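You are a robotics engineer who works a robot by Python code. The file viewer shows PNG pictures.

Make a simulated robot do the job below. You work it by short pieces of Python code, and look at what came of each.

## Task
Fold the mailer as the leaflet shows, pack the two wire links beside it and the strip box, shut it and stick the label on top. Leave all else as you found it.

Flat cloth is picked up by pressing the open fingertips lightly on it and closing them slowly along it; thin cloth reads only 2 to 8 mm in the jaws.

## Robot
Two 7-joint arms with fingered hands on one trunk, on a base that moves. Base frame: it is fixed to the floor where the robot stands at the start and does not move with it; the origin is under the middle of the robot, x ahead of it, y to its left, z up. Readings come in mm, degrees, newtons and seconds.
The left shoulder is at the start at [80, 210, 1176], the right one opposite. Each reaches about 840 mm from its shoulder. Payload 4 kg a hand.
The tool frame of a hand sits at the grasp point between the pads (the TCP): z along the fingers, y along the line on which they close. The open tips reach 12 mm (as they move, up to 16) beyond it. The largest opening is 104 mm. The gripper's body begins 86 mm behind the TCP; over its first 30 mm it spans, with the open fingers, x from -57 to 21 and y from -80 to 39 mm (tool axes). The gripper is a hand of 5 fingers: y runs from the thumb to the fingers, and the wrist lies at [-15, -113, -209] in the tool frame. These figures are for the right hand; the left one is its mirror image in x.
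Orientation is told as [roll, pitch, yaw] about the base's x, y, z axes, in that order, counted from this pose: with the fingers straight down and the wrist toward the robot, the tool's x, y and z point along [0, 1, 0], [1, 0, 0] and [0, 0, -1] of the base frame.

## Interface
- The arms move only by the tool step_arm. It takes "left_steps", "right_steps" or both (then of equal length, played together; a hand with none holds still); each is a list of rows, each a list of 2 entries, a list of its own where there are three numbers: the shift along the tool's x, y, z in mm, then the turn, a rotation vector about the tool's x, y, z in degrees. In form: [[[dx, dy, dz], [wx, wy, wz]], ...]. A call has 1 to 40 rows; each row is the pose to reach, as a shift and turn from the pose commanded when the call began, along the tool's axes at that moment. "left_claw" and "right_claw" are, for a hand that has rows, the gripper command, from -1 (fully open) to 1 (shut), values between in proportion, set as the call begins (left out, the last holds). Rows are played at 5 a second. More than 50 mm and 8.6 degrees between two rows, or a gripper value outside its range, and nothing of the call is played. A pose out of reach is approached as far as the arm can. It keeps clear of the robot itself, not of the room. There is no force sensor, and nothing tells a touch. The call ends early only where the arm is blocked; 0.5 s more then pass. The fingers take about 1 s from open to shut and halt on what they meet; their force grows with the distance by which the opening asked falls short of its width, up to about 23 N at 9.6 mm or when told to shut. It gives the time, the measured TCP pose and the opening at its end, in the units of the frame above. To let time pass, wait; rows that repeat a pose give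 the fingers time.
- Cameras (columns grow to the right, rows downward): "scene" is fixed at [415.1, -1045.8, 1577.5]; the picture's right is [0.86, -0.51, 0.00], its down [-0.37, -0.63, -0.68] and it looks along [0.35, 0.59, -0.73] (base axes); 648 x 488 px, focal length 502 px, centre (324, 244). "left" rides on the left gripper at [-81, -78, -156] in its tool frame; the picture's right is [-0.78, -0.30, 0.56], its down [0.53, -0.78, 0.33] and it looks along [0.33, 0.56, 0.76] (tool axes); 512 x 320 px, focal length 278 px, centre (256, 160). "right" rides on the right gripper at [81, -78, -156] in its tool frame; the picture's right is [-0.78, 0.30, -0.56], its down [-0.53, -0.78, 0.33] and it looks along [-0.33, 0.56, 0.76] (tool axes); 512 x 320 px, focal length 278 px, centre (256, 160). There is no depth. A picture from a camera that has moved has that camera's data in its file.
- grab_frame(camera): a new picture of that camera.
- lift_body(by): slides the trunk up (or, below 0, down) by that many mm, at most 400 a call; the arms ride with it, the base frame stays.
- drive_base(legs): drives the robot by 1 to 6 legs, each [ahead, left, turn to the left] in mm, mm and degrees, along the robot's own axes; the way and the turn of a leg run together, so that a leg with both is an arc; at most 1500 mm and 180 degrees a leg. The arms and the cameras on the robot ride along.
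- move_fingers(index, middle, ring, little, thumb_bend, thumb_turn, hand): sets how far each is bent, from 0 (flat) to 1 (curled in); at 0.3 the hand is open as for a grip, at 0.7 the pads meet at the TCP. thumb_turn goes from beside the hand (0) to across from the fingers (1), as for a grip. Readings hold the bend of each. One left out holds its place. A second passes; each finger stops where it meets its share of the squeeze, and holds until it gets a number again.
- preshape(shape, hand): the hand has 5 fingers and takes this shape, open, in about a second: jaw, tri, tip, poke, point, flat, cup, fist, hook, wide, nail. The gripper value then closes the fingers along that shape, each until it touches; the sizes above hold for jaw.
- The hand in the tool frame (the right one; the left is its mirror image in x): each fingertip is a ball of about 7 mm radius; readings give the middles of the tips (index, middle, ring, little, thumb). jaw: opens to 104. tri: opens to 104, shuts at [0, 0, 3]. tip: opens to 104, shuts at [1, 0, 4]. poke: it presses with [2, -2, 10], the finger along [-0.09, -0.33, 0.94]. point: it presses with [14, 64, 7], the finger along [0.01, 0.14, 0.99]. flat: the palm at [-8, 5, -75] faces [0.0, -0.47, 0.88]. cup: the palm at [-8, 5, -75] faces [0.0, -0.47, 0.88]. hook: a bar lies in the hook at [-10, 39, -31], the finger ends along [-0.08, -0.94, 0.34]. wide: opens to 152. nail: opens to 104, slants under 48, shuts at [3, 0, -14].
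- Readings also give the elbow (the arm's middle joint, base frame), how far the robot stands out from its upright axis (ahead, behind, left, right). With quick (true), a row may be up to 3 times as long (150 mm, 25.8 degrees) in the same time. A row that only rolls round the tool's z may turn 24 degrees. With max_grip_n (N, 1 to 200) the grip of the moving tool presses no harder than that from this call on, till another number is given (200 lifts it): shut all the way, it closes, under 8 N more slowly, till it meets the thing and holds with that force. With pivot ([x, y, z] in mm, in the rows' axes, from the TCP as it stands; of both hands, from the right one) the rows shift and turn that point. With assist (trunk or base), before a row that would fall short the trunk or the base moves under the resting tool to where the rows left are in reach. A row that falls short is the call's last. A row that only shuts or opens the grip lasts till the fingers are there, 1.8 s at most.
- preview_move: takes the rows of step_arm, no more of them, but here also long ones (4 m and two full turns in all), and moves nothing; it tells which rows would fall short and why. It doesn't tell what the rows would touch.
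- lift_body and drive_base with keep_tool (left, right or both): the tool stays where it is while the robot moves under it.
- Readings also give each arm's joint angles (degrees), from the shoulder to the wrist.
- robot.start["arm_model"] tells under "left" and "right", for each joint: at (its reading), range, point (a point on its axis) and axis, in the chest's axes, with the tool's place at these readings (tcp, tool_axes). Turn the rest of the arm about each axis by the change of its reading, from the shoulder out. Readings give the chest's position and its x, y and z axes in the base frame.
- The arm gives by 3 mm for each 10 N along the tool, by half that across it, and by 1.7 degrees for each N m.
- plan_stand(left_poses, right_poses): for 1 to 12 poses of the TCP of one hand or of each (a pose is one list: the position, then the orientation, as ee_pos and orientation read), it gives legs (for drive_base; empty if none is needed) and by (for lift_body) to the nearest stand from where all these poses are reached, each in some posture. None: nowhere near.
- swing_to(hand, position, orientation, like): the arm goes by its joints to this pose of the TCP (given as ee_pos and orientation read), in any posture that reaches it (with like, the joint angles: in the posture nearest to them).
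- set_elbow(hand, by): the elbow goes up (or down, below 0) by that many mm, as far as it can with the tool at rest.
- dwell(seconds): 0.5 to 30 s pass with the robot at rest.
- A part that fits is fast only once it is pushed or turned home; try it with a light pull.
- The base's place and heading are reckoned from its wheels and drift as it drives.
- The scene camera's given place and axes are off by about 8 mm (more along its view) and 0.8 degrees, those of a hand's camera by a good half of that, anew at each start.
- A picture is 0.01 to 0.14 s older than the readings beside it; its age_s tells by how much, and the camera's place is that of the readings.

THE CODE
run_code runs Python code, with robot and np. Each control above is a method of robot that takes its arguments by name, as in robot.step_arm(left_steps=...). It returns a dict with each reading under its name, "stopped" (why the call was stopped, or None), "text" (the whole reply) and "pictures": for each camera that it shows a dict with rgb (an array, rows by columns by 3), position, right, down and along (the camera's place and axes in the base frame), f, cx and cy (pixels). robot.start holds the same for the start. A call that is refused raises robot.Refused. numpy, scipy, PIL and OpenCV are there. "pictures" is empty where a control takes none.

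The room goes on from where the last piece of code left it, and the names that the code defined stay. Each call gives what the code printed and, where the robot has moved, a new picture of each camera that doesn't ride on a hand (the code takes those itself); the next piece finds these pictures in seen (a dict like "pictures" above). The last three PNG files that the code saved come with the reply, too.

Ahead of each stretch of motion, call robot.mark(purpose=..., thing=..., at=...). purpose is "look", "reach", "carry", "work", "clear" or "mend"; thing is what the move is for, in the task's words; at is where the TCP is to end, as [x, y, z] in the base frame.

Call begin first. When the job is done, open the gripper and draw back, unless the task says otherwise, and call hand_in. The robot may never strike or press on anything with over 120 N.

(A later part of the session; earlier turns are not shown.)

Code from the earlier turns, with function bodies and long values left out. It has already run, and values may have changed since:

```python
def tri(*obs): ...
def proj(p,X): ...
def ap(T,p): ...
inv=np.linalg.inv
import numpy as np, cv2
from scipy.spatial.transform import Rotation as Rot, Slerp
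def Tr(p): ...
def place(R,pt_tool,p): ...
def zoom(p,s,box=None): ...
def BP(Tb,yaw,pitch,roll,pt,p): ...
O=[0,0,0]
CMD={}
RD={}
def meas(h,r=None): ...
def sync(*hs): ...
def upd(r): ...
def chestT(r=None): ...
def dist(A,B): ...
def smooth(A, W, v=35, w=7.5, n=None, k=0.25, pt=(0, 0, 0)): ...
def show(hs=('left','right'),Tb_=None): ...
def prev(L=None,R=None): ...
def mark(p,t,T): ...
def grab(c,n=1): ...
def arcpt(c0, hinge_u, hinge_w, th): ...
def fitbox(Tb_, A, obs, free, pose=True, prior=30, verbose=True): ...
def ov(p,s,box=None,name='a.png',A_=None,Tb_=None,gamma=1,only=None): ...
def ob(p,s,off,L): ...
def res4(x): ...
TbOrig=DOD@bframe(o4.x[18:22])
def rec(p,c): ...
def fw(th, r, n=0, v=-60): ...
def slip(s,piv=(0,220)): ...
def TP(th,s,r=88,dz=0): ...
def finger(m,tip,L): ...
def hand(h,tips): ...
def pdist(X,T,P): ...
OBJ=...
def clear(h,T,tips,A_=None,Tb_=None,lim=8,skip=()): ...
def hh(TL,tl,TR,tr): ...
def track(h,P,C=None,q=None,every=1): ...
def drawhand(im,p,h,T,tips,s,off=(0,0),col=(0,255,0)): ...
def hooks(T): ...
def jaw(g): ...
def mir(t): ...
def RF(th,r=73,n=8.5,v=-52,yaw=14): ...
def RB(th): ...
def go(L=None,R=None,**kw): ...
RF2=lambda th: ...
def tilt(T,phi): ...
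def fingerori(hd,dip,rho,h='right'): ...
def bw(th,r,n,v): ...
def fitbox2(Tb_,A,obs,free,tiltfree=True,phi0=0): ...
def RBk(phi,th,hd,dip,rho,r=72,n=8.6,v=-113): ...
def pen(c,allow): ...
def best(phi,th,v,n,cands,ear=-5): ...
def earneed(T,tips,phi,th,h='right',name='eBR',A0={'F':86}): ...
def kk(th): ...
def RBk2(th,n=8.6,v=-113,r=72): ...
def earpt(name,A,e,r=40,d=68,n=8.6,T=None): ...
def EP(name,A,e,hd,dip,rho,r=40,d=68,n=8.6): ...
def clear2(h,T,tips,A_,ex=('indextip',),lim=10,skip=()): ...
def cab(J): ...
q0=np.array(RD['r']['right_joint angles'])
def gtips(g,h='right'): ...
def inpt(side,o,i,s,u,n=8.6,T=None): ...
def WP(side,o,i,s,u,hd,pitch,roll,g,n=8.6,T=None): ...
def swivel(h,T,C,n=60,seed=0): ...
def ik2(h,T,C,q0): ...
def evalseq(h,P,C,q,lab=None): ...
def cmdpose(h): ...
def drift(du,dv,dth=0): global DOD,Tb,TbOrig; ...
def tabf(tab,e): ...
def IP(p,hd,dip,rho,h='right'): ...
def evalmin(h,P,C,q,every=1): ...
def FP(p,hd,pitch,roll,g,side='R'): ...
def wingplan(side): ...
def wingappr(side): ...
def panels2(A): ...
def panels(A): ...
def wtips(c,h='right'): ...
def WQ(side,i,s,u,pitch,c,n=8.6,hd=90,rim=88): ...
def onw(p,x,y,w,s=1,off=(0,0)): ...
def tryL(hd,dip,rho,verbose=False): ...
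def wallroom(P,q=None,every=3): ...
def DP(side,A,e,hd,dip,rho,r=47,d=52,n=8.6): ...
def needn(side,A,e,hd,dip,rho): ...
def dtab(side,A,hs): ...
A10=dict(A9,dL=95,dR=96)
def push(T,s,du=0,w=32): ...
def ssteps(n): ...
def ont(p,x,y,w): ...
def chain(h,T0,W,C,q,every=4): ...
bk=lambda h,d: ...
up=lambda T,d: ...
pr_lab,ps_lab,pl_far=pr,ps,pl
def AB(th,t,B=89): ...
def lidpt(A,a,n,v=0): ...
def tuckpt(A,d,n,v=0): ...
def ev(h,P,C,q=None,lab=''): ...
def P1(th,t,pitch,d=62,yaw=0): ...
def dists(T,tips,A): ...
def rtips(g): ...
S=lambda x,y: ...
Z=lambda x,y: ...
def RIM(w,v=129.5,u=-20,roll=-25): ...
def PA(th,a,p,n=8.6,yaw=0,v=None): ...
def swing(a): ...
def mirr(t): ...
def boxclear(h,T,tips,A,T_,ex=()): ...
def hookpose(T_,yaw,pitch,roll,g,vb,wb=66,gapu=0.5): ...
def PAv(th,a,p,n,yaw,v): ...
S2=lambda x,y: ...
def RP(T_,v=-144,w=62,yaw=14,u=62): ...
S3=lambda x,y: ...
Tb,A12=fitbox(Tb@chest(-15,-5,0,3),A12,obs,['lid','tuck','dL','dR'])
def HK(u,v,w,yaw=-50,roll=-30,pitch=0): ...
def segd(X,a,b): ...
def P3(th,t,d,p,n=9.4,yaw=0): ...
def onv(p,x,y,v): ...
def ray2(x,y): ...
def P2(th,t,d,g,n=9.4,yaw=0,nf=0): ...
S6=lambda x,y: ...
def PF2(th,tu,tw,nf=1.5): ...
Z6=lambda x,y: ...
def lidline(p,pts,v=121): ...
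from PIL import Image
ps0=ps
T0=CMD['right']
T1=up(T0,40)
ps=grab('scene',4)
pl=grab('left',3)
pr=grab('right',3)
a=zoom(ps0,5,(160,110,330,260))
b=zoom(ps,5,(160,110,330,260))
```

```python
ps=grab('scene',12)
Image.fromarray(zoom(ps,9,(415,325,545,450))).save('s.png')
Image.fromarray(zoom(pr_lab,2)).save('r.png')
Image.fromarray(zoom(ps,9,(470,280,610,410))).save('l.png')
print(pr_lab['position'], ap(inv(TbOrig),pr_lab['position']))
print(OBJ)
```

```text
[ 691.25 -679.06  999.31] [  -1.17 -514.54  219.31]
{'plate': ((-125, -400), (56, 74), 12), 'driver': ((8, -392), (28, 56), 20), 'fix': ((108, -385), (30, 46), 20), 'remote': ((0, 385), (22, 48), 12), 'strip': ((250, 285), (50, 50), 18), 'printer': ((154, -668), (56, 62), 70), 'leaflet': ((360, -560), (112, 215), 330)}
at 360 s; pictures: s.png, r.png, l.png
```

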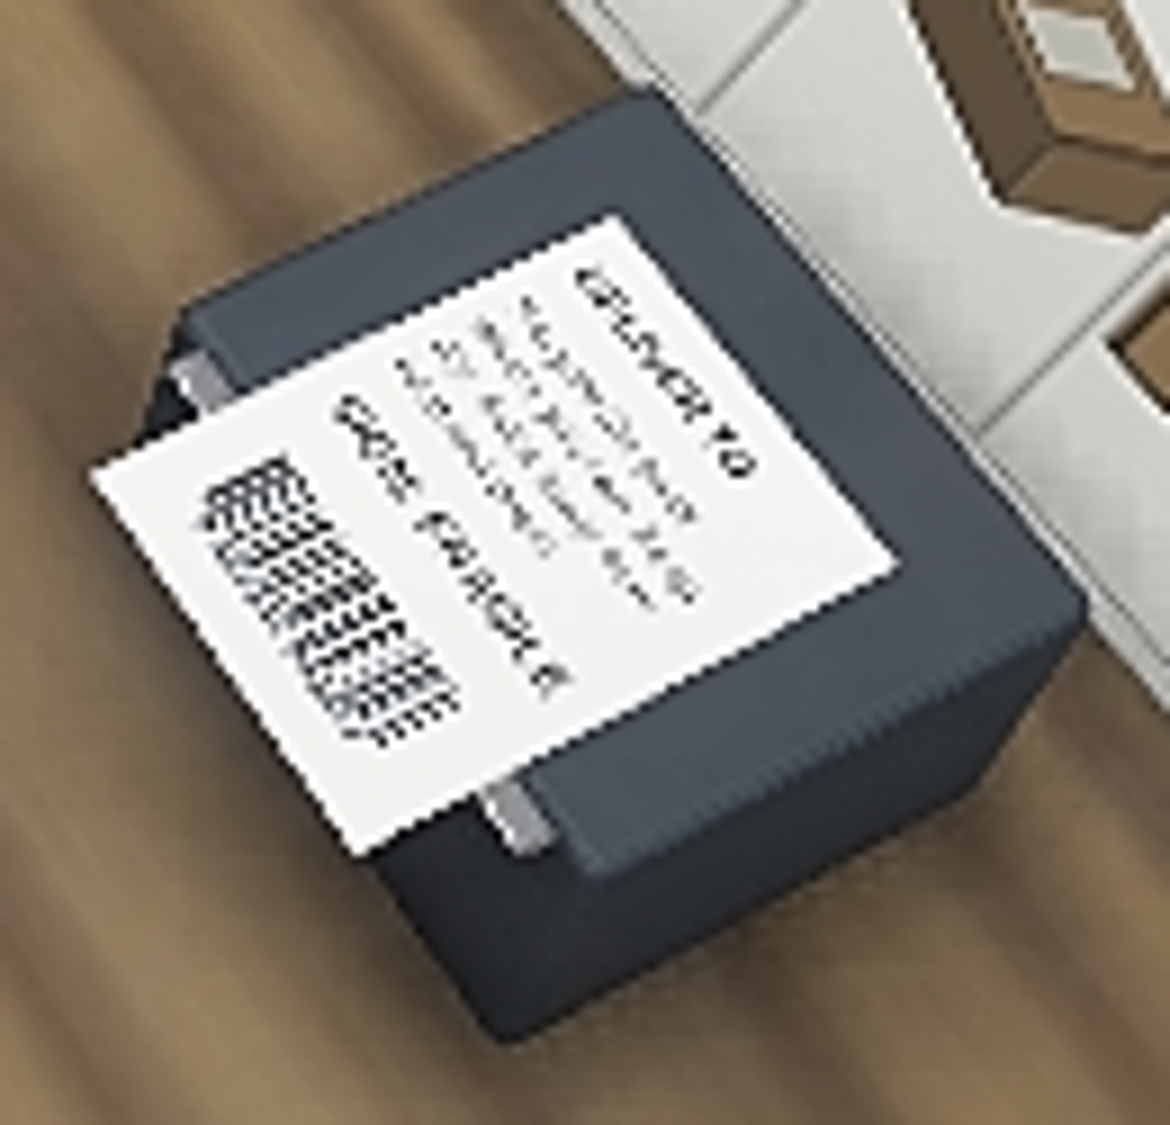

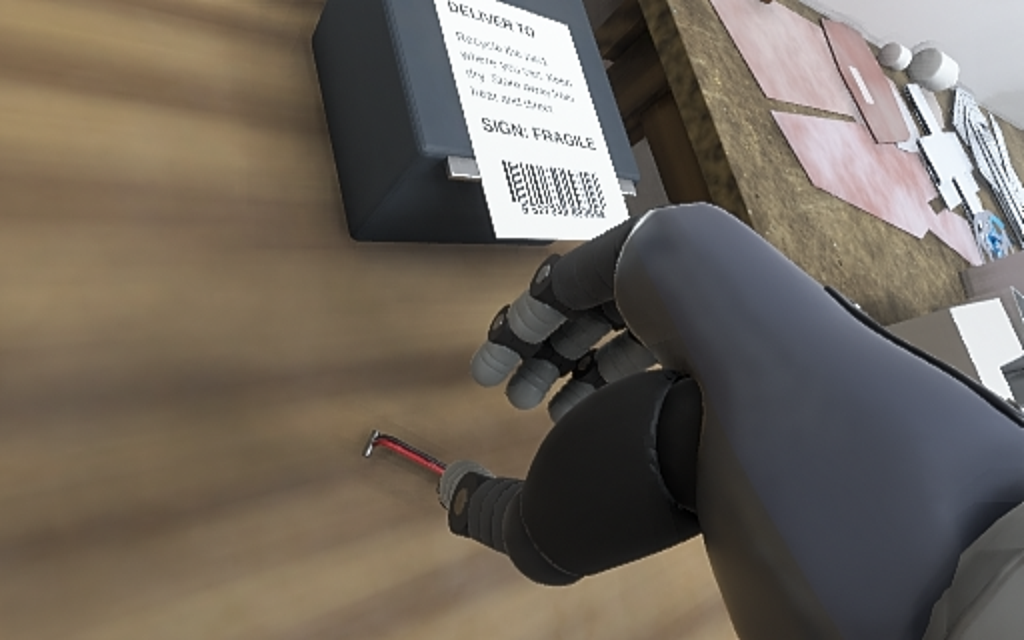

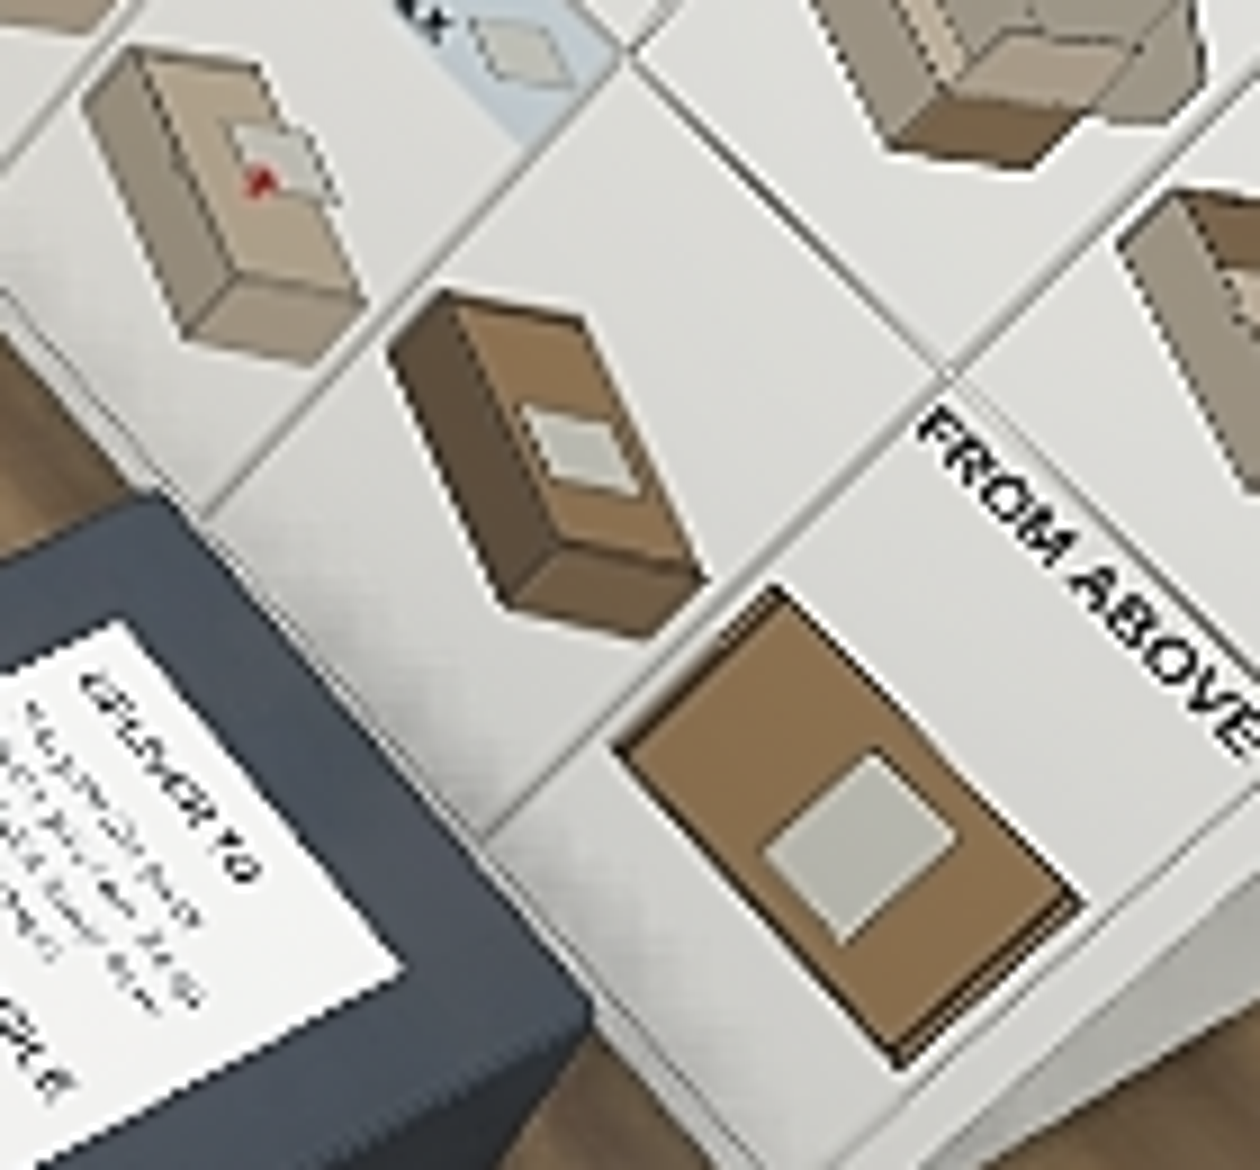

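```python
import cv2
H=cv2.getPerspectiveTransform(np.float32([[775,585],[1083,903],[900,1070],[613,747]]),np.float32([[89,133],[89,-133],[-89,-133],[-89,133]]))
print(cv2.perspectiveTransform(np.float32([[[875,747],[958,836],[843,947],[763,852]]]),H).round(1))
sc={'NL':(87,472),'FL':(615,213),'FR':(902,568),'NR':(357,858)}
for k,(x,y) in sc.items():
    print(k,[ont(ps,415+x/9,325+y/9,w).round(1).tolist() for w in (70,76)])
print(tri((ps,415+87/9,325+472/9),(pr_lab,497/2,238/2)))
for w in (70,76): print([ont(pr_lab,x/2,y/2,w).round(1).tolist() for x,y in((497,238),(435,0),(568,26),(628,215))])
import inspect
C=chestT();print(C.round(3))
for cz in(1176,1210,1240):
    C2=C.copy();C2[2,3]=cz
    for yaw in(0,-10):
        P=[BP(TbOrig,-10,30,0,O,[-20,-350,200]),BP(TbOrig,yaw,58,0,O,[20,-650,90]),BP(TbOrig,yaw,60,0,O,[80,-670,76])]
        q=ev('right',P,C2,None,(cz,yaw));print(q.round(0))
```

```text
[[[ 58.9  16. ]
  [ 57.9 -56.7]
  [-59.6 -58. ]
  [-56.5  17.2]]]
NL [[67.7, -629.2, 70.0], [65.0, -631.4, 76.0]]
FL [[184.9, -630.8, 70.0], [181.3, -633.0, 76.0]]
FR [[183.5, -709.5, 70.0], [179.9, -711.0, 76.0]]
NR [[66.9, -707.8, 70.0], [64.3, -709.3, 76.0]]
(array([ 752.1, -799.9,  857.5]), [2.2, 2.2])
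[[72.9, -638.3, 70.0], [180.6, -639.8, 70.0], [191.9, -719.8, 70.0], [86.1, -717.7, 70.0]]
[[69.9, -633.4, 76.0], [173.3, -634.8, 76.0], [184.2, -711.6, 76.0], [82.6, -709.6, 76.0]]
[[   1.      0.06    0.    258.1 ]
 [  -0.06    1.      0.   -193.5 ]
 [  -0.     -0.      1.   1326.8 ]
 [   0.      0.      0.      1.  ]]
(1176, 0) [(0, 135, -69, [59, -202, -300], 241), (0, 51, -81, [203, -314, -252], 247), (0, 28, -74, [222, -356, -218], 307)]
[  49.   46.   45.   28.   71.  -75. -115.]
(1176, -10) [(0, 135, -69, [59, -202, -300], 241), (0, 62, -68, [192, -272, -270], 248), (0, 43, -65, [222, -307, -244], 308)]
[  39.   38.   48.   43.   78.  -65. -112.]
(1210, 0) [(0, 132, -58, [16, -210, -294], 241), (0, 43, -82, [206, -321, -247], 247), (0, 13, -74, [215, -380, -205], 307)]
[  55.   49.   48.   13.   67.  -74. -125.]
(1210, -10) [(0, 132, -58, [16, -210, -294], 241), (0, 55, -71, [200, -276, -266], 248), (0, 33, -67, [226, -319, -236], 308)]
[  42.   40.   53.   34.   76.  -67. -121.]
(1240, 0) [(0, 129, -49, [-14, -223, -286], 241), (0, 34, -83, [209, -333, -239], 247), (8, 2, -72, [204, -397, -197], 305)]
[  60.   51.   53.    2.   62.  -72. -133.]
(1240, -10) [(0, 129, -49, [-14, -223, -286], 241), (0, 47, -74, [212, -285, -258], 248), (0, 21, -68, [227, -340, -225], 308)]
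[  46.   43.   59.   22.   70.  -69. -130.]
at 360 s; pictures: none, as the robot has not moved
```

```python
C=chestT()
for cz in(1167,1230,1290,1327):
    C2=C.copy();C2[2,3]=cz
    for pit in(60,70):
        P=[BP(TbOrig,0,58,0,O,[20,-650,200]),BP(TbOrig,5,60,0,O,[-30,-350,200]),BP(Tb,0,pit,0,O,[-48,-20,190]),BP(Tb,0,pit,0,O,[-48,-20,122])]
        q=ev('right',P,C2,None,('R',cz,pit));print('    ',q.round(0))
    P=[BP(Tb,-55,10,0,O,[50,80,140]),BP(Tb,-60,5,0,O,[45,-15,102])]
    q=ev('left',P,C2,None,('L',cz));print('    ',q.round(0))
tS=rtips(0);tSl=mirr(tS)
print(hh(BP(Tb,-60,5,0,O,[45,-15,102]),tSl,BP(Tb,0,68,0,O,[-48,-20,122]),tS))
import inspect
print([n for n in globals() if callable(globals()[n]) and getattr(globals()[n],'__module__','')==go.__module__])
```

```text
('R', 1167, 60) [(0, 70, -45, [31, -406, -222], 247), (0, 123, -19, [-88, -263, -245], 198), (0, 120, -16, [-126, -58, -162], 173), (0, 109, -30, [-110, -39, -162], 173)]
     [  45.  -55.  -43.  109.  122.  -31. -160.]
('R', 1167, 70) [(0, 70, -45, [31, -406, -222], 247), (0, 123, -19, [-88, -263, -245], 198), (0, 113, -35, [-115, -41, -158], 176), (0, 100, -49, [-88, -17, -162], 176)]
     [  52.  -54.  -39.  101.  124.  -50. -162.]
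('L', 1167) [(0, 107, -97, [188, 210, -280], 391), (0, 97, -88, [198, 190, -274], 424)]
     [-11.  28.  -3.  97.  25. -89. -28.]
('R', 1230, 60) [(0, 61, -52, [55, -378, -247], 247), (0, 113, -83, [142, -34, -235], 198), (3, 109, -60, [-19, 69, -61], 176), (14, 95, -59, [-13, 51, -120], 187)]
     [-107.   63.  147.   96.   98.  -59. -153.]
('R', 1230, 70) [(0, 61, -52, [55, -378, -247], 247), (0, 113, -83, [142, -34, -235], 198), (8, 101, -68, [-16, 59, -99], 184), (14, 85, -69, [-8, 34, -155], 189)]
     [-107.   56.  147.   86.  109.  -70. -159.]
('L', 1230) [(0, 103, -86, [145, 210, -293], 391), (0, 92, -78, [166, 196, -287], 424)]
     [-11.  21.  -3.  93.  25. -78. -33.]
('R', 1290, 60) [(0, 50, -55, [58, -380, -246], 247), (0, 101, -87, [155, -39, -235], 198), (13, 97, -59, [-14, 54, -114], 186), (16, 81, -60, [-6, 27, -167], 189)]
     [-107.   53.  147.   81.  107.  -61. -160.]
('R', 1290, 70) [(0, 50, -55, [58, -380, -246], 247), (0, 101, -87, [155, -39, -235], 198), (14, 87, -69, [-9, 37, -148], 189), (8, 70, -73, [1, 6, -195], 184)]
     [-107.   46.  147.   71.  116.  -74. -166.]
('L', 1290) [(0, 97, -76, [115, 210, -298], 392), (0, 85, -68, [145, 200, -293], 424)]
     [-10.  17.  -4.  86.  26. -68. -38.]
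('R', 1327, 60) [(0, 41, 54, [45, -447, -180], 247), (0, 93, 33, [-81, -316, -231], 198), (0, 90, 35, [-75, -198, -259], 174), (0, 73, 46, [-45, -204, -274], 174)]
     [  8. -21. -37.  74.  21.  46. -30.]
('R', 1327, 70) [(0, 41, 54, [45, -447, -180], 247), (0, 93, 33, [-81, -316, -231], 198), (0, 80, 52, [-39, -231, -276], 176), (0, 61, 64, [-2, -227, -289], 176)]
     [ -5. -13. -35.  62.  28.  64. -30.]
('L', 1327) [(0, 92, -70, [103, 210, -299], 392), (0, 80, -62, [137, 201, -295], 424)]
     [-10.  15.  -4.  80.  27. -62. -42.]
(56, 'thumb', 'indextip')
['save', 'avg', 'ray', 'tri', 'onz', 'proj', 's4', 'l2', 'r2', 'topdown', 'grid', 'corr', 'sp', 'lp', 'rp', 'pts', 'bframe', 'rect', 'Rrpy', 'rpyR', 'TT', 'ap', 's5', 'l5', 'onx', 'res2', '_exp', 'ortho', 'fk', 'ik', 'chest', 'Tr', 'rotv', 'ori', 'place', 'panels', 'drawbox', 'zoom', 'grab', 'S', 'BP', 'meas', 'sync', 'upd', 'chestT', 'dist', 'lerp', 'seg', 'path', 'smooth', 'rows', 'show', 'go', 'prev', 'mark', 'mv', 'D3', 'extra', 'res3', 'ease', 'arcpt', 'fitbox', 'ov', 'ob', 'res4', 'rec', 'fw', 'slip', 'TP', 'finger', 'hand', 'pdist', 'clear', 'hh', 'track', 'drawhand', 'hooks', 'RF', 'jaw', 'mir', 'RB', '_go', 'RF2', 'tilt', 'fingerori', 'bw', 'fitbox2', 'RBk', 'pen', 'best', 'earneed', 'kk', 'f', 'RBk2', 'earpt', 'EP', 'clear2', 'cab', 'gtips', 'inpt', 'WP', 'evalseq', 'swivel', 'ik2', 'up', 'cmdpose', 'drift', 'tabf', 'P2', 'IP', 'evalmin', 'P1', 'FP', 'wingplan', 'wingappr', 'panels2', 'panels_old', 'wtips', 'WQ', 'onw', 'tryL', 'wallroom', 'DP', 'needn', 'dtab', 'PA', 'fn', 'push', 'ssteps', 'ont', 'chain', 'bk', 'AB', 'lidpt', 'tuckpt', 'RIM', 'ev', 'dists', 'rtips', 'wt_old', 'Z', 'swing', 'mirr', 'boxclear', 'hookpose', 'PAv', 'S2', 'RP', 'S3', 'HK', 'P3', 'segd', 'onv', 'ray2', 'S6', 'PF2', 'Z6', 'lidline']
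at 360 s; pictures: none, as the robot has not moved
```

```python
C=chestT()
Wl=BP(Tb,-55,15,0,O,[45,85,140])
for cz,bk_ in((1167,0),(1167,100),(1167,140),(1167,170)):
    C2=C@Tr([-bk_,0,0]);C2[2,3]=cz
    if bk_==0:
        P=[BP(TbOrig,0,58,0,O,[10,-660,90]),BP(TbOrig,0,62,0,O,[80,-671,78]),BP(TbOrig,0,62,0,O,[70,-660,170]),BP(TbOrig,3,62,0,O,[70,-450,200])]
        q0=ev('right',P,C2,np.array([40,40,40,40,60,-70,-100.]),('R',cz));print(q0.round(0))
    else:
        P=[Tr(C2[:3,3]-[C[0,3],C[1,3],cz])@BP(TbOrig,3,62,0,O,[70,-450,200]),BP(Tb,0,64,0,O,[-48,-20,190]),BP(Tb,0,68,0,O,[-48,-20,122]),BP(Tb,0,68,0,O,[-100,-20,122])]
        q=ev('right',P,C2,q0,('R',cz,bk_));print('    ',q.round(0))
    P=[Wl,BP(Tb,-55,10,0,O,[45,-15,102]),BP(Tb,-55,10,0,O,[-40,-40,102])]
    q=ev('left',P,C2,None,('L',cz));print('    ',q.round(0))
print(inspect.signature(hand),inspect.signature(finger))
for nm,Hh in (('shut',hand(np.eye(4),tS)),):
    print(Hh)
```

```text
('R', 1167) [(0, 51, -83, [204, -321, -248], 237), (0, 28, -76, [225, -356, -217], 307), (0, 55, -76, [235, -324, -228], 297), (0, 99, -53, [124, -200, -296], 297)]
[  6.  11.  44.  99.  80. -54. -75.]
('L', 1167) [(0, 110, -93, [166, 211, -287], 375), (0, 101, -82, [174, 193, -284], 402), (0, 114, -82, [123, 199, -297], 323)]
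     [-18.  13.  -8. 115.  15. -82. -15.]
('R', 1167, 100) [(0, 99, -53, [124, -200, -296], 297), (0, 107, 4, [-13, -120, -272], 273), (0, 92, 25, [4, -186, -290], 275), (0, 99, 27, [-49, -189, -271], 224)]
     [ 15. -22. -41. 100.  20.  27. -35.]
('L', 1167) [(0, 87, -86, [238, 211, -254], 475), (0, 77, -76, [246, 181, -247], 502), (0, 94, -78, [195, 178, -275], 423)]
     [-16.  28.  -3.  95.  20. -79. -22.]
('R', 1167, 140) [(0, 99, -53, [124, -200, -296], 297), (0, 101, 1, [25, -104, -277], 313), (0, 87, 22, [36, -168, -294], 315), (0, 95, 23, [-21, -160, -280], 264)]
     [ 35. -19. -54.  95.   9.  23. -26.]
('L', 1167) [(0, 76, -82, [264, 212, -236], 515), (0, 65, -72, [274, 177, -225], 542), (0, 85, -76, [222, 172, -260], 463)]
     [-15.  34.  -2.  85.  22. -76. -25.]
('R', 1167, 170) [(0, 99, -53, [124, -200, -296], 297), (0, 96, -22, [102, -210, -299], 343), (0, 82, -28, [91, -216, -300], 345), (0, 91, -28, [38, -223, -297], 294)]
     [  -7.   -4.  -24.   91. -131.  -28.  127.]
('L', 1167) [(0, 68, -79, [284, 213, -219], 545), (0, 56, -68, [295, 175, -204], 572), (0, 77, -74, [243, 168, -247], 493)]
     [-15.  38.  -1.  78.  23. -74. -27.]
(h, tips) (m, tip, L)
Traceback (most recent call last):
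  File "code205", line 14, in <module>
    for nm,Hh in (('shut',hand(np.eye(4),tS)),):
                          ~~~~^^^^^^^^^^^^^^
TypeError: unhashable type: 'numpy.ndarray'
at 360 s; pictures: none, as the robot has not moved
```

```python
Wl=BP(Tb,-55,12,0,O,[58,100,142])
Rpre=BP(TbOrig,0,58,0,O,[5,-664,250])
PL=smooth(CMD['left'],[HK(102,84,86),HK(104,86,125),Wl],n=18)
PR=smooth(CMD['right'],[BP(TbOrig,10,12,0,O,[-50,-100,190]),BP(TbOrig,3,40,0,O,[-20,-400,240]),Rpre],n=18)
print([tuple(np.round(dist(a,b))) for a,b in zip([CMD['right']]+PR,PR)])
q=evalmin('right',PR,chestT(),np.array(RD['r']['right_joint angles']),3)
C2=chestT();C2[2,3]-=160
evalmin('right',[up(Rpre,-160)]*2+[BP(TbOrig,0,60,0,O,[45,-671,80]),BP(TbOrig,0,62,0,O,[80,-671,78])],C2,q,1)
for T in PL[:10]: print(clear('left',T,RD['r']['left_fingertips'],AB(180,90),None,9))
prev(PL,PR)
print(hand('right',tS))
```

```text
[(np.float64(33.0), np.float64(5.0)), (np.float64(33.0), np.float64(5.0)), (np.float64(33.0), np.float64(4.0)), (np.float64(33.0), np.float64(4.0)), (np.float64(33.0), np.float64(3.0)), (np.float64(33.0), np.float64(3.0)), (np.float64(33.0), np.float64(3.0)), (np.float64(33.0), np.float64(3.0)), (np.float64(33.0), np.float64(3.0)), (np.float64(33.0), np.float64(3.0)), (np.float64(33.0), np.float64(3.0)), (np.float64(33.0), np.float64(3.0)), (np.float64(33.0), np.float64(3.0)), (np.float64(33.0), np.float64(3.0)), (np.float64(33.0), np.float64(2.0)), (np.float64(33.0), np.float64(2.0)), (np.float64(33.0), np.float64(2.0)), (np.float64(33.0), np.float64(2.0)), (np.float64(33.0), np.float64(2.0)), (np.float64(33.0), np.float64(2.0)), (np.float64(33.0), np.float64(2.0))]
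   0 e 0 [-38.   6.  -8. 102. -16. -73.  26.] elb [ 333. -403. 1027.] wr [ 540. -217. 1140.] room 166
   3 e 0 [-32.  -7.  -1. 116. -18. -63.  22.] elb [ 271. -435. 1032.] wr [ 514. -301. 1147.] room 133
   6 e 0 [-27. -20.  13. 123.  -4. -45.  10.] elb [ 209. -450. 1052.] wr [ 491. -391. 1140.] room 129
   9 e 0 [-35. -30.  39. 121.  25. -28.  -7.] elb [ 175. -483. 1076.] wr [ 472. -484. 1126.] room 119
   12 e 0 [-56. -51.  56. 110.  47.  -3.  -5.] elb [ 162. -588. 1149.] wr [ 459. -577. 1107.] room 131
   15 e 0 [-65. -62.  60.  94.  29.  20.  26.] elb [ 176. -635. 1197.] wr [ 452. -671. 1085.] room 142
   18 e 0 [-70. -56.  75.  71.   5.  37.  50.] elb [ 203. -631. 1166.] wr [ 450. -766. 1061.] room 119
   20 e 0 [-80. -54.  88.  51.   0.  50.  55.] elb [ 244. -639. 1153.] wr [ 450. -829. 1045.] room 113
   0 e 0 [-80. -53.  90.  51.  -3.  50.  56.] elb [ 245. -636.  988.] wr [ 451. -829.  885.] room -36
   1 e 0 [-80. -53.  91.  51.  -5.  50.  57.] elb [ 246. -634.  985.] wr [ 451. -829.  885.] room -38
   2 e 0 [-92. -52.  98.  39.  -1.  54.  53.] elb [ 294. -641.  981.] wr [ 490. -839.  866.] room -25
   3 e 0 [-102.  -53.  102.   29.    3.   58.   50.] elb [ 336. -644.  983.] wr [ 524. -841.  856.] room 6
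{'B': ('indextip', 1.1), 'lid': ('index', 3.1)}
{'B': ('indextip', 3.1), 'lid': ('indextip', 3.1)}
{}
{}
{}
{}
{}
{}
{}
{}
left every row is in reach
left fingertips at the last pose, as now bent (base frame): [[780.0, -130.0, 928.0], [794.0, -119.0, 928.0], [806.0, -107.0, 932.0], [816.0, -95.0, 947.0], [725.0, -56.0, 909.0]]
right every row is in reach
right fingertips at the last pose, as now bent (base frame): [[720.0, -824.0, 1066.0], [718.0, -841.0, 1067.0], [714.0, -857.0, 1069.0], [702.0, -871.0, 1076.0], [670.0, -828.0, 990.0]]
(array([[   6.  ,   18.  ,  -82.  ],
       [   6.  ,   20.93,  -67.1 ],
       [   6.  ,   23.85,  -52.21],
       [   6.  ,   26.87,  -36.86],
       [   6.  ,   24.38,  -29.  ],
       [   6.  ,   21.9 ,  -21.13],
       [   6.  ,   19.33,  -13.02],
       [   6.  ,   15.1 ,   -7.47],
       [   6.  ,   10.86,   -1.92],
       [   6.  ,    6.5 ,    3.8 ],
       [ -12.  ,   21.  ,  -86.  ],
       [ -11.83,   23.72,  -70.4 ],
       [ -11.67,   26.45,  -54.79],
       [ -11.5 ,   29.25,  -38.71],
       [ -11.4 ,   26.39,  -30.28],
       [ -11.3 ,   23.52,  -21.84],
       [ -11.2 ,   20.57,  -13.15],
       [ -11.13,   16.03,   -7.52],
       [ -11.07,   11.48,   -1.9 ],
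       [ -11.  ,    6.8 ,    3.9 ],
       [ -29.  ,   19.  ,  -85.  ],
       [ -28.75,   22.43,  -70.21],
       [ -28.5 ,   25.87,  -55.43],
       [ -28.25,   29.4 ,  -40.19],
       [ -28.1 ,   26.61,  -32.08],
       [ -27.95,   23.81,  -23.97],
       [ -27.8 ,   20.93,  -15.61],
       [ -27.7 ,   16.33,  -10.36],
       [ -27.6 ,   11.74,   -5.11],
       [ -27.5 ,    7.  ,    0.3 ],
       [ -44.  ,   12.  ,  -82.  ],
       [ -43.83,   16.38,  -70.25],
       [ -43.67,   20.76,  -58.5 ],
       [ -43.5 ,   25.28,  -46.39],
       [ -43.4 ,   23.43,  -40.06],
       [ -43.3 ,   21.59,  -33.72],
       [ -43.2 ,   19.69,  -27.19],
       [ -43.13,   15.5 ,  -22.51],
       [ -43.07,   11.31,  -17.82],
       [ -43.  ,    7.  ,  -13.  ],
       [   3.  ,  -29.  ,  -94.  ],
       [   2.5 ,  -29.6 ,  -79.49],
       [   2.01,  -30.19,  -64.98],
       [   1.5 ,  -30.81,  -50.04],
       [   1.2 ,  -27.6 ,  -39.63],
       [   0.91,  -24.39,  -29.22],
       [   0.6 ,  -21.09,  -18.5 ],
       [   0.4 ,  -16.87,  -11.41],
       [   0.2 ,  -12.65,   -4.31],
       [   0.  ,   -8.3 ,    3.  ],
       [   4.  ,   20.  ,  -87.  ],
       [ -12.  ,   20.  ,  -87.  ],
       [ -28.  ,   20.  ,  -87.  ],
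       [ -42.  ,   16.  ,  -87.  ],
       [   2.  ,   -3.  ,  -98.  ],
       [  -0.4 ,  -25.  , -110.  ],
       [ -18.  ,   -3.  ,  -98.  ],
       [ -16.4 ,  -25.  , -110.  ],
       [ -38.  ,   -3.  ,  -98.  ],
       [ -32.4 ,  -25.  , -110.  ],
       [ -15.  ,  -45.  , -122.  ],
       [ -15.  ,  -62.  , -142.  ],
       [ -15.  ,  -84.  , -170.  ],
       [ -30.  , -113.  , -209.  ],
       [   0.  , -113.  , -209.  ],
       [  83.  ,  -80.  , -166.  ],
       [  88.  ,  -92.  , -184.  ],
       [  50.  ,  -88.  , -178.  ]]), array([11.  , 10.5 , 10.01,  9.5 ,  9.17,  8.84,  8.5 ,  8.07,  7.64,  7.2 , 11.  , 10.5 , 10.01,  9.5 ,  9.17,  8.84,  8.5 ,  8.07,  7.64,  7.2 , 11.  ,
       10.5 , 10.01,  9.5 ,  9.17,  8.84,  8.5 ,  8.07,  7.64,  7.2 , 11.  , 10.5 , 10.01,  9.5 ,  9.17,  8.84,  8.5 ,  8.07,  7.64,  7.2 , 17.  , 16.01,
       15.02, 14.  , 13.01, 12.02, 11.  , 10.01,  9.02,  8.  , 15.  , 15.  , 15.  , 15.  , 19.  , 22.  , 19.  , 22.  , 19.  , 22.  , 28.  , 34.  , 38.  ,
       38.  , 38.  , 23.  , 23.  , 15.  ]), array(['index', 'index', 'index', 'index', 'index', 'index', 'index', 'index', 'index', 'indextip', 'middle', 'middle', 'middle', 'middle', 'middle', 'middle',
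       'middle', 'middle', 'middle', 'middletip', 'ring', 'ring', 'ring', 'ring', 'ring', 'ring', 'ring', 'ring', 'ring', 'ringtip', 'little', 'little',
       'little', 'little', 'little', 'little', 'little', 'little', 'little', 'littletip', 'thumb', 'thumb', 'thumb', 'thumb', 'thumb', 'thumb', 'thumb',
       'thumb', 'thumb', 'thumbtip', 'knuckle', 'knuckle', 'knuckle', 'knuckle', 'palm', 'palm', 'palm', 'palm', 'palm', 'palm', 'heel', 'flange', 'flange',
       'wrist', 'wrist', 'cam', 'cam', 'cam'], dtype='<U9'))
at 360 s; pictures: scene
```

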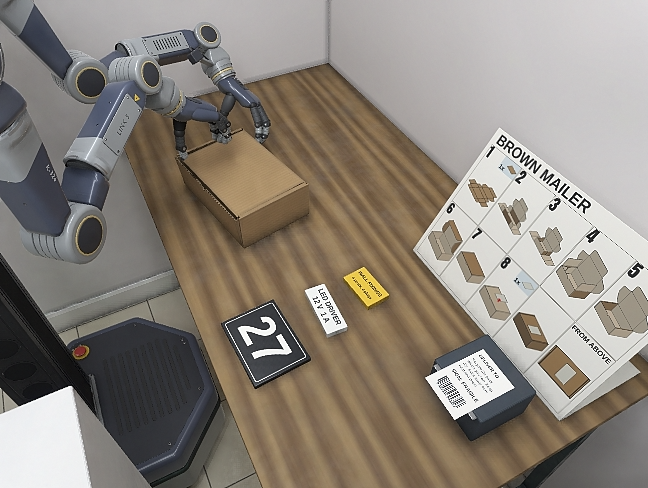

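```python
Rpre=BP(TbOrig,0,58,0,O,[20,-666,252])
PR=smooth(CMD['right'],[BP(TbOrig,10,10,0,O,[10,-110,190]),BP(TbOrig,0,34,0,O,[55,-420,240]),Rpre],n=18,v=42)
PL=smooth(CMD['left'],[HK(102,84,86),HK(104,86,125),Wl],n=12)
q=evalmin('right',PR,chestT(),np.array(RD['r']['right_joint angles']),3)
mark('reach','label',Rpre)
r=go(PL,PR)
print(r['stopped']);show()
ps=grab('scene',2);pr=grab('right',3);pl=grab('left',3)
Image.fromarray(zoom(pl,2)).save('l.png');Image.fromarray(zoom(pr,2)).save('r.png')
```

```text
0 e 0 [-36.   8.  -7. 100. -15. -73.  24.] elb [ 343. -397. 1027.] wr [ 557. -219. 1141.] room 174
   3 e 0 [-26.   2.   2. 109. -11. -65.  13.] elb [ 315. -410. 1027.] wr [ 570. -313. 1152.] room 156
   6 e 0 [-15.  -3.  14. 113.   5. -54.  -5.] elb [ 286. -410. 1029.] wr [ 561. -418. 1150.] room 154
   9 e 0 [ -4.  -2.  28. 109.  33. -49. -34.] elb [ 295. -398. 1028.] wr [ 544. -526. 1137.] room 162
   12 e 0 [ 11.   8.  39.  96.  59. -57. -65.] elb [ 352. -402. 1028.] wr [ 519. -638. 1112.] room 156
   15 e 0 [ 31.  25.  45.  73.  70. -74. -88.] elb [ 424. -461. 1049.] wr [ 486. -754. 1075.] room 149
   17 e 0 [  48.   38.   45.   49.   70.  -82. -101.] elb [ 443. -535. 1083.] wr [ 465. -832. 1047.] room 154
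None
left tcp(box) [ 57.4  98.6 142.8] err [-0.6 -1.4  0.8] [-0.1  0.3  0.1] gap 79.0 wide bend [0.4, 0.39, 0.4, 0.4, 0.4, 0.98]
   tips tool [[-6.8, 46.3, 3.9], [11.7, 46.7, 3.9], [27.7, 46.6, 0.5], [43.5, 48.0, -14.6], [-0.1, -48.1, 3.3]]
   tips box [[78.4, 57.0, 148.6], [93.8, 67.3, 148.6], [106.4, 77.2, 151.8], [118.4, 87.7, 166.8], [30.6, 136.5, 129.7]]
   q [2.4, 8.9, 6.8, 92.1, 39.4, -72.4, -57.1] elbow [373.5, 6.1, 1028.3]
right tcp(box) [ -67.4 -630.5  252.3] err [4.4 0.9 0.3] [-0.1  0.1  0.3] gap 79.5 wide bend [0.4, 0.41, 0.41, 0.42, 0.39, 0.99]
   tips tool [[6.9, 44.9, 5.1], [-11.1, 44.8, 3.8], [-27.3, 45.2, 0.0], [-41.3, 44.9, -12.5], [-0.8, -46.6, 3.0]]
   tips box [[-38.4, -628.1, 287.6], [-42.4, -645.7, 288.3], [-48.0, -661.2, 290.6], [-60.8, -673.3, 297.1], [-89.4, -627.8, 211.2]]
   q [45.9, 38.5, 46.9, 50.3, 69.0, -82.2, -101.0] elbow [447.0, -534.9, 1083.7]
clock 364.5 chest [256.6, -195.3, 1326.4]
at 364 s; pictures: scene, l.png, r.png
```

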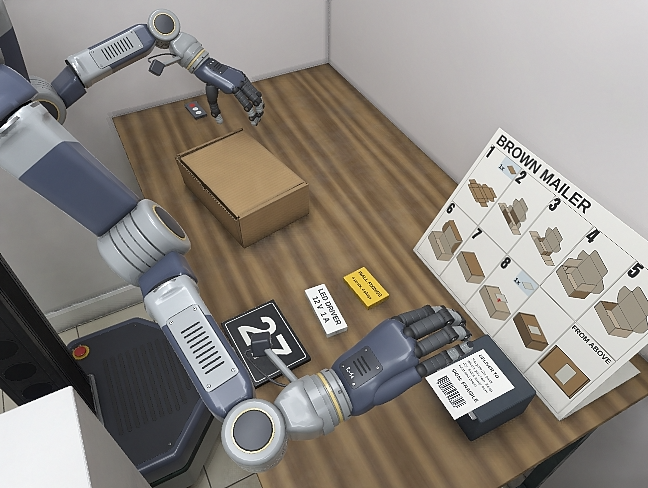

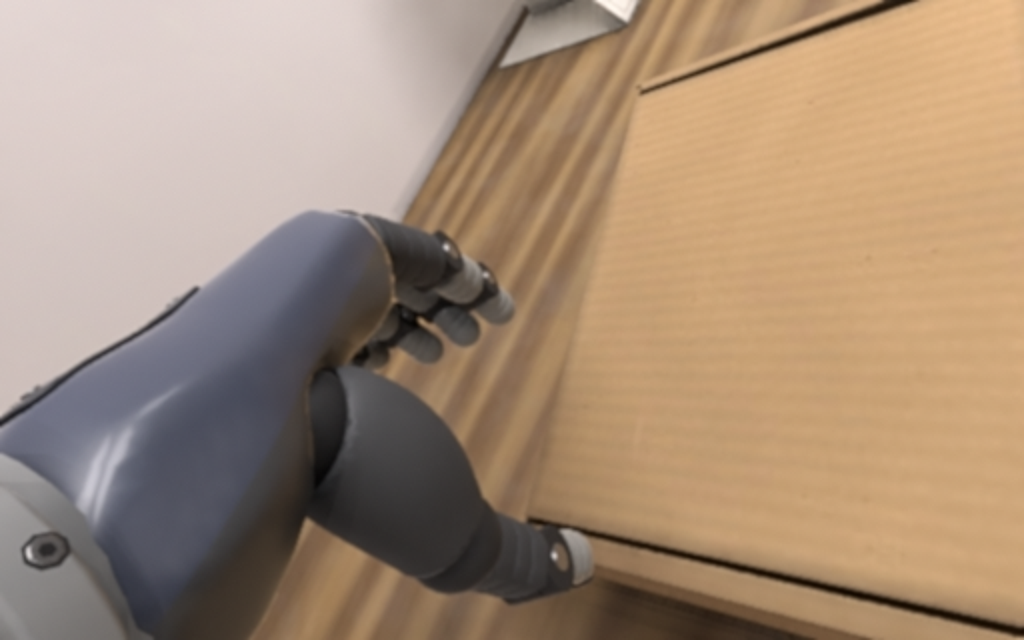

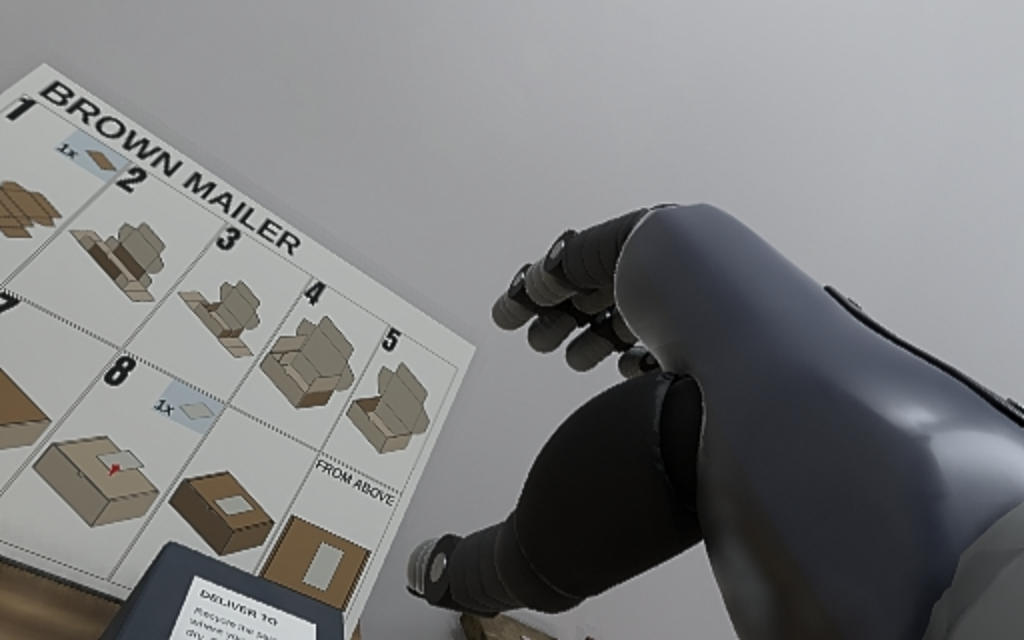

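```python
mark('reach','label',up(Rpre,-160))
r=robot.preshape(shape='tri',hand='right');upd(r)
r=robot.lift_body(by=-160,keep_tool='left');upd(r);print(r['stopped'])
sync()
for h in('left','right'):
    T,e=cmdpose(h);CMD[h]=T;print(h,e)
show(Tb_=TbOrig)
ps=grab('scene',3);pr=grab('right',4);pr_a=pr
Image.fromarray(zoom(pr,2)).save('r.png');Image.fromarray(zoom(ps,4,(300,270,560,470))).save('s.png')
```

```text
None
left 1.1582481677155272
right 0.9217261916821826
left tcp(box) [ 27.6  75.3 142.2] err [ 0.1 -1.6  0.1] [-0.2  0.5  0.2] gap 79.0 wide bend [0.4, 0.39, 0.4, 0.4, 0.4, 0.98]
   tips tool [[-6.8, 46.3, 3.9], [11.7, 46.7, 3.9], [27.7, 46.6, 0.5], [43.5, 48.0, -14.6], [-0.1, -48.1, 3.3]]
   tips box [[55.1, 37.7, 148.0], [68.6, 50.4, 148.0], [79.5, 62.2, 151.2], [89.6, 74.5, 166.2], [-5.0, 108.2, 129.1]]
   q [2.1, 25.1, 7.6, 107.5, 35.7, -98.1, -38.7] elbow [457.0, 1.9, 886.4]
right tcp(box) [  23.2 -664.3   93.1] err [ 0.6 -0.4  0.2] [ 0.1  0.1 -0.2] gap 95.2 tri bend [0.31, 0.3, 0.95, 0.96, 0.35, 0.97]
   tips tool [[9.3, 57.7, 2.6], [-8.1, 59.1, 3.4], [-25.1, -7.5, -54.8], [-35.8, -8.4, -62.1], [0.4, -58.4, 0.9]]
   tips box [[56.2, -654.9, 140.5], [57.7, -672.3, 141.3], [-27.1, -689.4, 116.1], [-33.7, -700.1, 119.2], [-7.2, -664.0, 43.3]]
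   q [45.6, 38.5, 47.6, 50.5, 68.6, -82.4, -101.0] elbow [446.8, -530.3, 927.6]
clock 368.7 chest [256.9, -195.0, 1167.4]
at 376 s; pictures: scene, r.png, s.png
```

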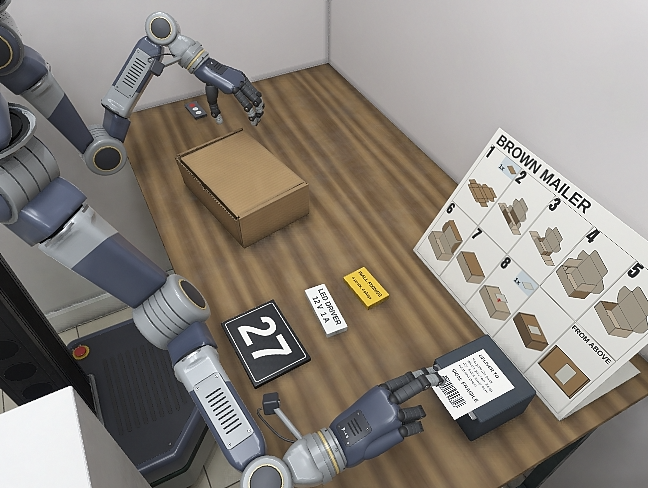

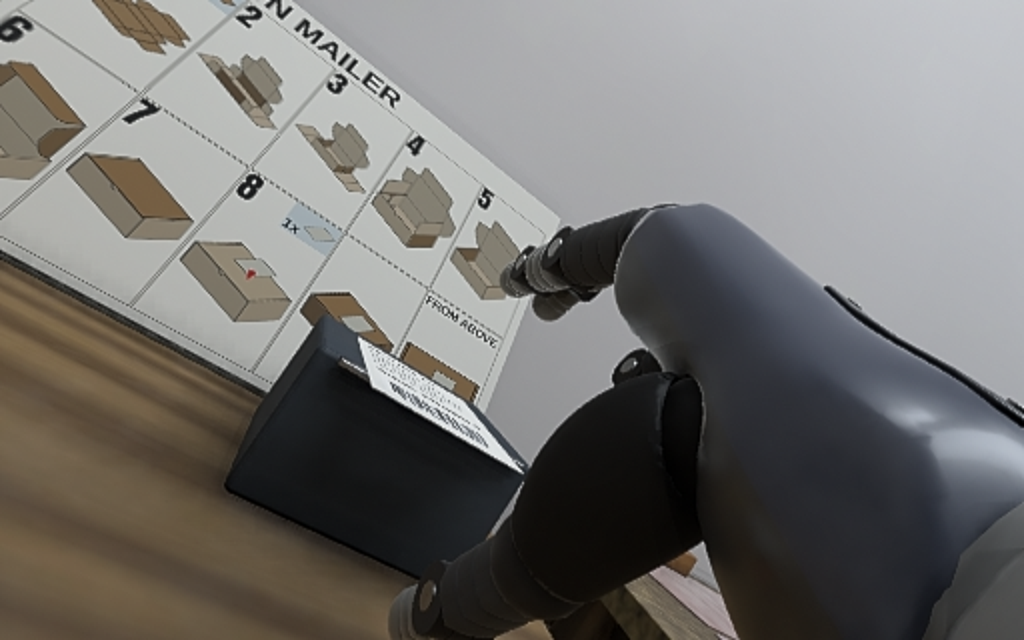

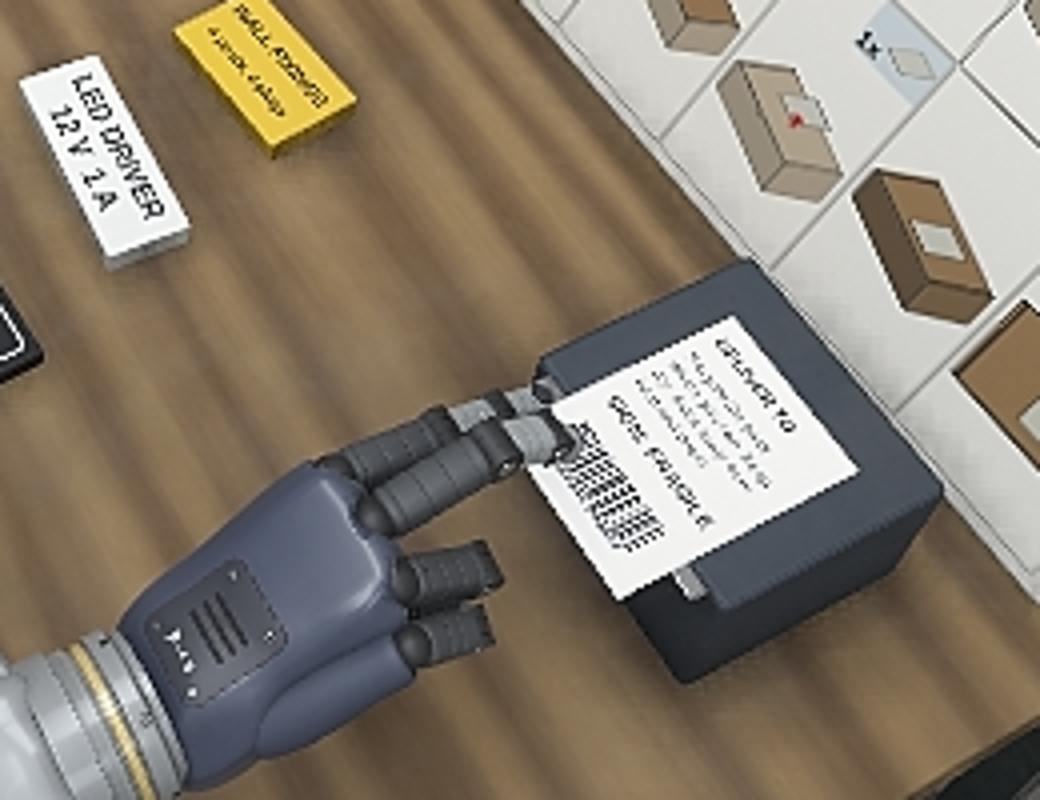

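```python
Image.fromarray(zoom(pr,10,(150,150,280,250))).save('r.png')
print(ap(inv(TbOrig),pr['position']))
```

```text
[-143.77 -588.43  113.83]
at 376 s; pictures: r.png
```

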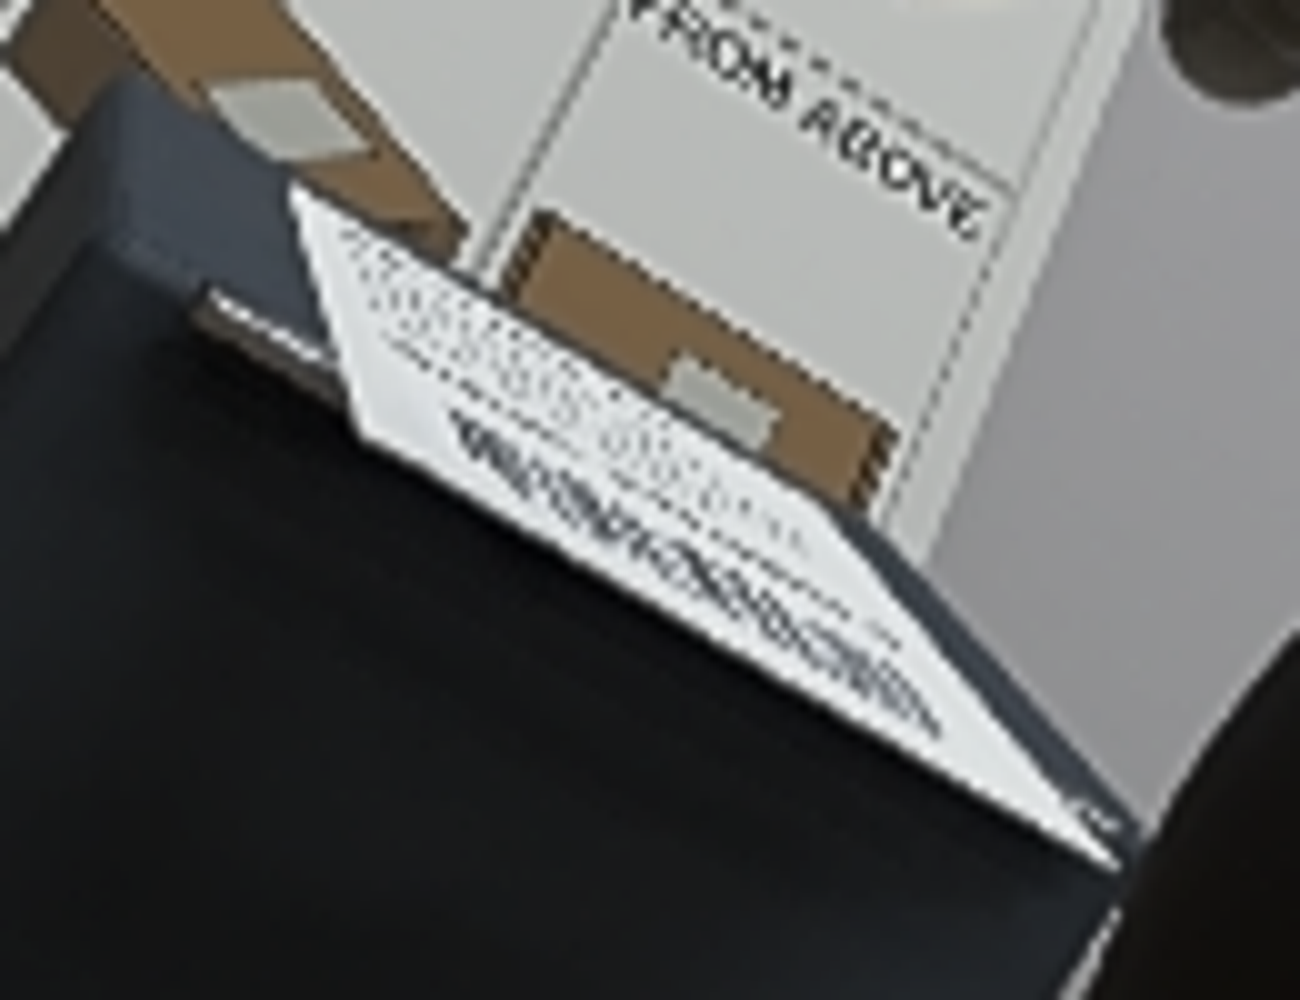

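```python
rc={'NL':(358,437),'FL':(290,181),'FR':(825,510),'NR':(1125,872)}
for k in rc:
    x,e=tri((ps,415+sc[k][0]/9,325+sc[k][1]/9),(pr,150+rc[k][0]/10,150+rc[k][1]/10))
    print(k,ap(inv(TbOrig),x).round(1),e)
# PnP with the right camera alone: a level rectangle of unknown size is not determined, so fix 116x77
from scipy.optimize import least_squares
def labres(x,pic,pts,L=116,W=77):
    T=TbOrig@place(Rot.from_euler('z',x[3],degrees=True).as_matrix(),O,x[:3]);o=[]
    for k,c in (('NL',(0,W/2,0)),('FL',(L,W/2,0)),('FR',(L,-W/2,0)),('NR',(0,-W/2,0))):
        o+=list(np.array(proj(pic,ap(T,np.array(c,float)))).ravel()[:2]-pts[k])
    return o
pts={k:np.array([150+v[0]/10,150+v[1]/10]) for k,v in rc.items()}
for L,W in((116,77),(114,76),(118,79)):
    s=least_squares(labres,[66,-670,75,0],args=(pr,pts,L,W));print(L,W,s.x.round(1),np.round(s.fun,1))
# scene offset check on the right hand's fingertips
tips=np.array(RD['r']['right_fingertips']);M=meas('right')
print([np.round((np.array(proj(ps,ap(M,t))).ravel()[:2]-[300,270])*4) for t in tips])
print([np.round((np.array(proj(pr,ap(M,t))).ravel()[:2])*2) for t in tips])
print('peel bar L end',ap(inv(TbOrig),tri((ps,415+170/9,325+372/9),(pr,150+205/10,150+295/10))[0]).round(1))
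```

```text
NL [  64.4 -632.1   77.3] [0.2, 0.2]
FL [ 180.2 -633.7   78. ] [0.0, 0.0]
FR [ 179.6 -710.6   77.3] [0.8, 0.8]
NR [  64.7 -708.5   77.1] [1.3, 1.3]
116 77 [  70.9 -672.1   76.6   -0.7] [ 0.3 -0.7 -0.1  0.6 -0.5  0.1  0.1  0.3]
114 76 [  68.1 -671.    77.1   -0.6] [ 0.3 -0.7 -0.2  0.6 -0.4  0.1  0.1  0.3]
118 79 [  76.4 -674.3   75.6   -0.6] [ 0.3 -0.7 -0.2  0.6 -0.4  0.2  0.1  0.3]
[array([543., 407.]), array([575., 444.]), array([394., 621.]), array([396., 653.]), array([380., 618.])]
[array([518., 283.]), array([552., 305.]), array([675., 460.]), array([725., 478.]), array([423., 620.])]
peel bar L end [  89.8 -621.3   76.1]
at 376 s; pictures: none, as the robot has not moved
```

```python
G=BP(TbOrig,-0.6,62,0,O,[78,-671,78])
PR=smooth(CMD['right'],[BP(TbOrig,-0.6,61,0,O,[48,-670,79]),G],n=6)
prev(None,PR)
mark('reach','label',G)
r=go(None,PR,rc=0.35);print(r['stopped'])
show(('right',),TbOrig)
ps=grab('scene',3);pr=grab('right',4)
Image.fromarray(zoom(pr,5,(130,90,360,270))).save('r.png');Image.fromarray(zoom(ps,7,(390,320,540,450))).save('s.png')
```

```text
right every row is in reach
right fingertips at the last pose, as now bent (base frame): [[791.0, -833.0, 908.0], [791.0, -850.0, 908.0], [707.0, -861.0, 878.0], [700.0, -871.0, 880.0], [734.0, -838.0, 806.0]]
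None
right tcp(box) [  77.6 -672.    77.7] err [-0.4 -1.  -0.3] [0.  0.3 0. ] gap 34.9 tri bend [0.57, 0.57, 0.95, 0.96, 0.56, 1.0]
   tips tool [[9.0, 23.7, 3.8], [-8.9, 24.2, 4.6], [-25.1, -7.5, -54.8], [-38.2, -8.3, -61.6], [-0.7, -24.8, 3.6]]
   tips box [[92.2, -663.1, 96.8], [93.0, -681.0, 96.8], [25.5, -696.5, 97.1], [19.0, -709.6, 99.6], [69.0, -672.6, 54.2]]
   q [47.1, 45.1, 48.3, 32.5, 70.6, -76.5, -113.3] elbow [459.6, -556.8, 947.5]
clock 380.5 chest [257.0, -195.1, 1167.4]
at 381 s; pictures: scene, r.png, s.png
```

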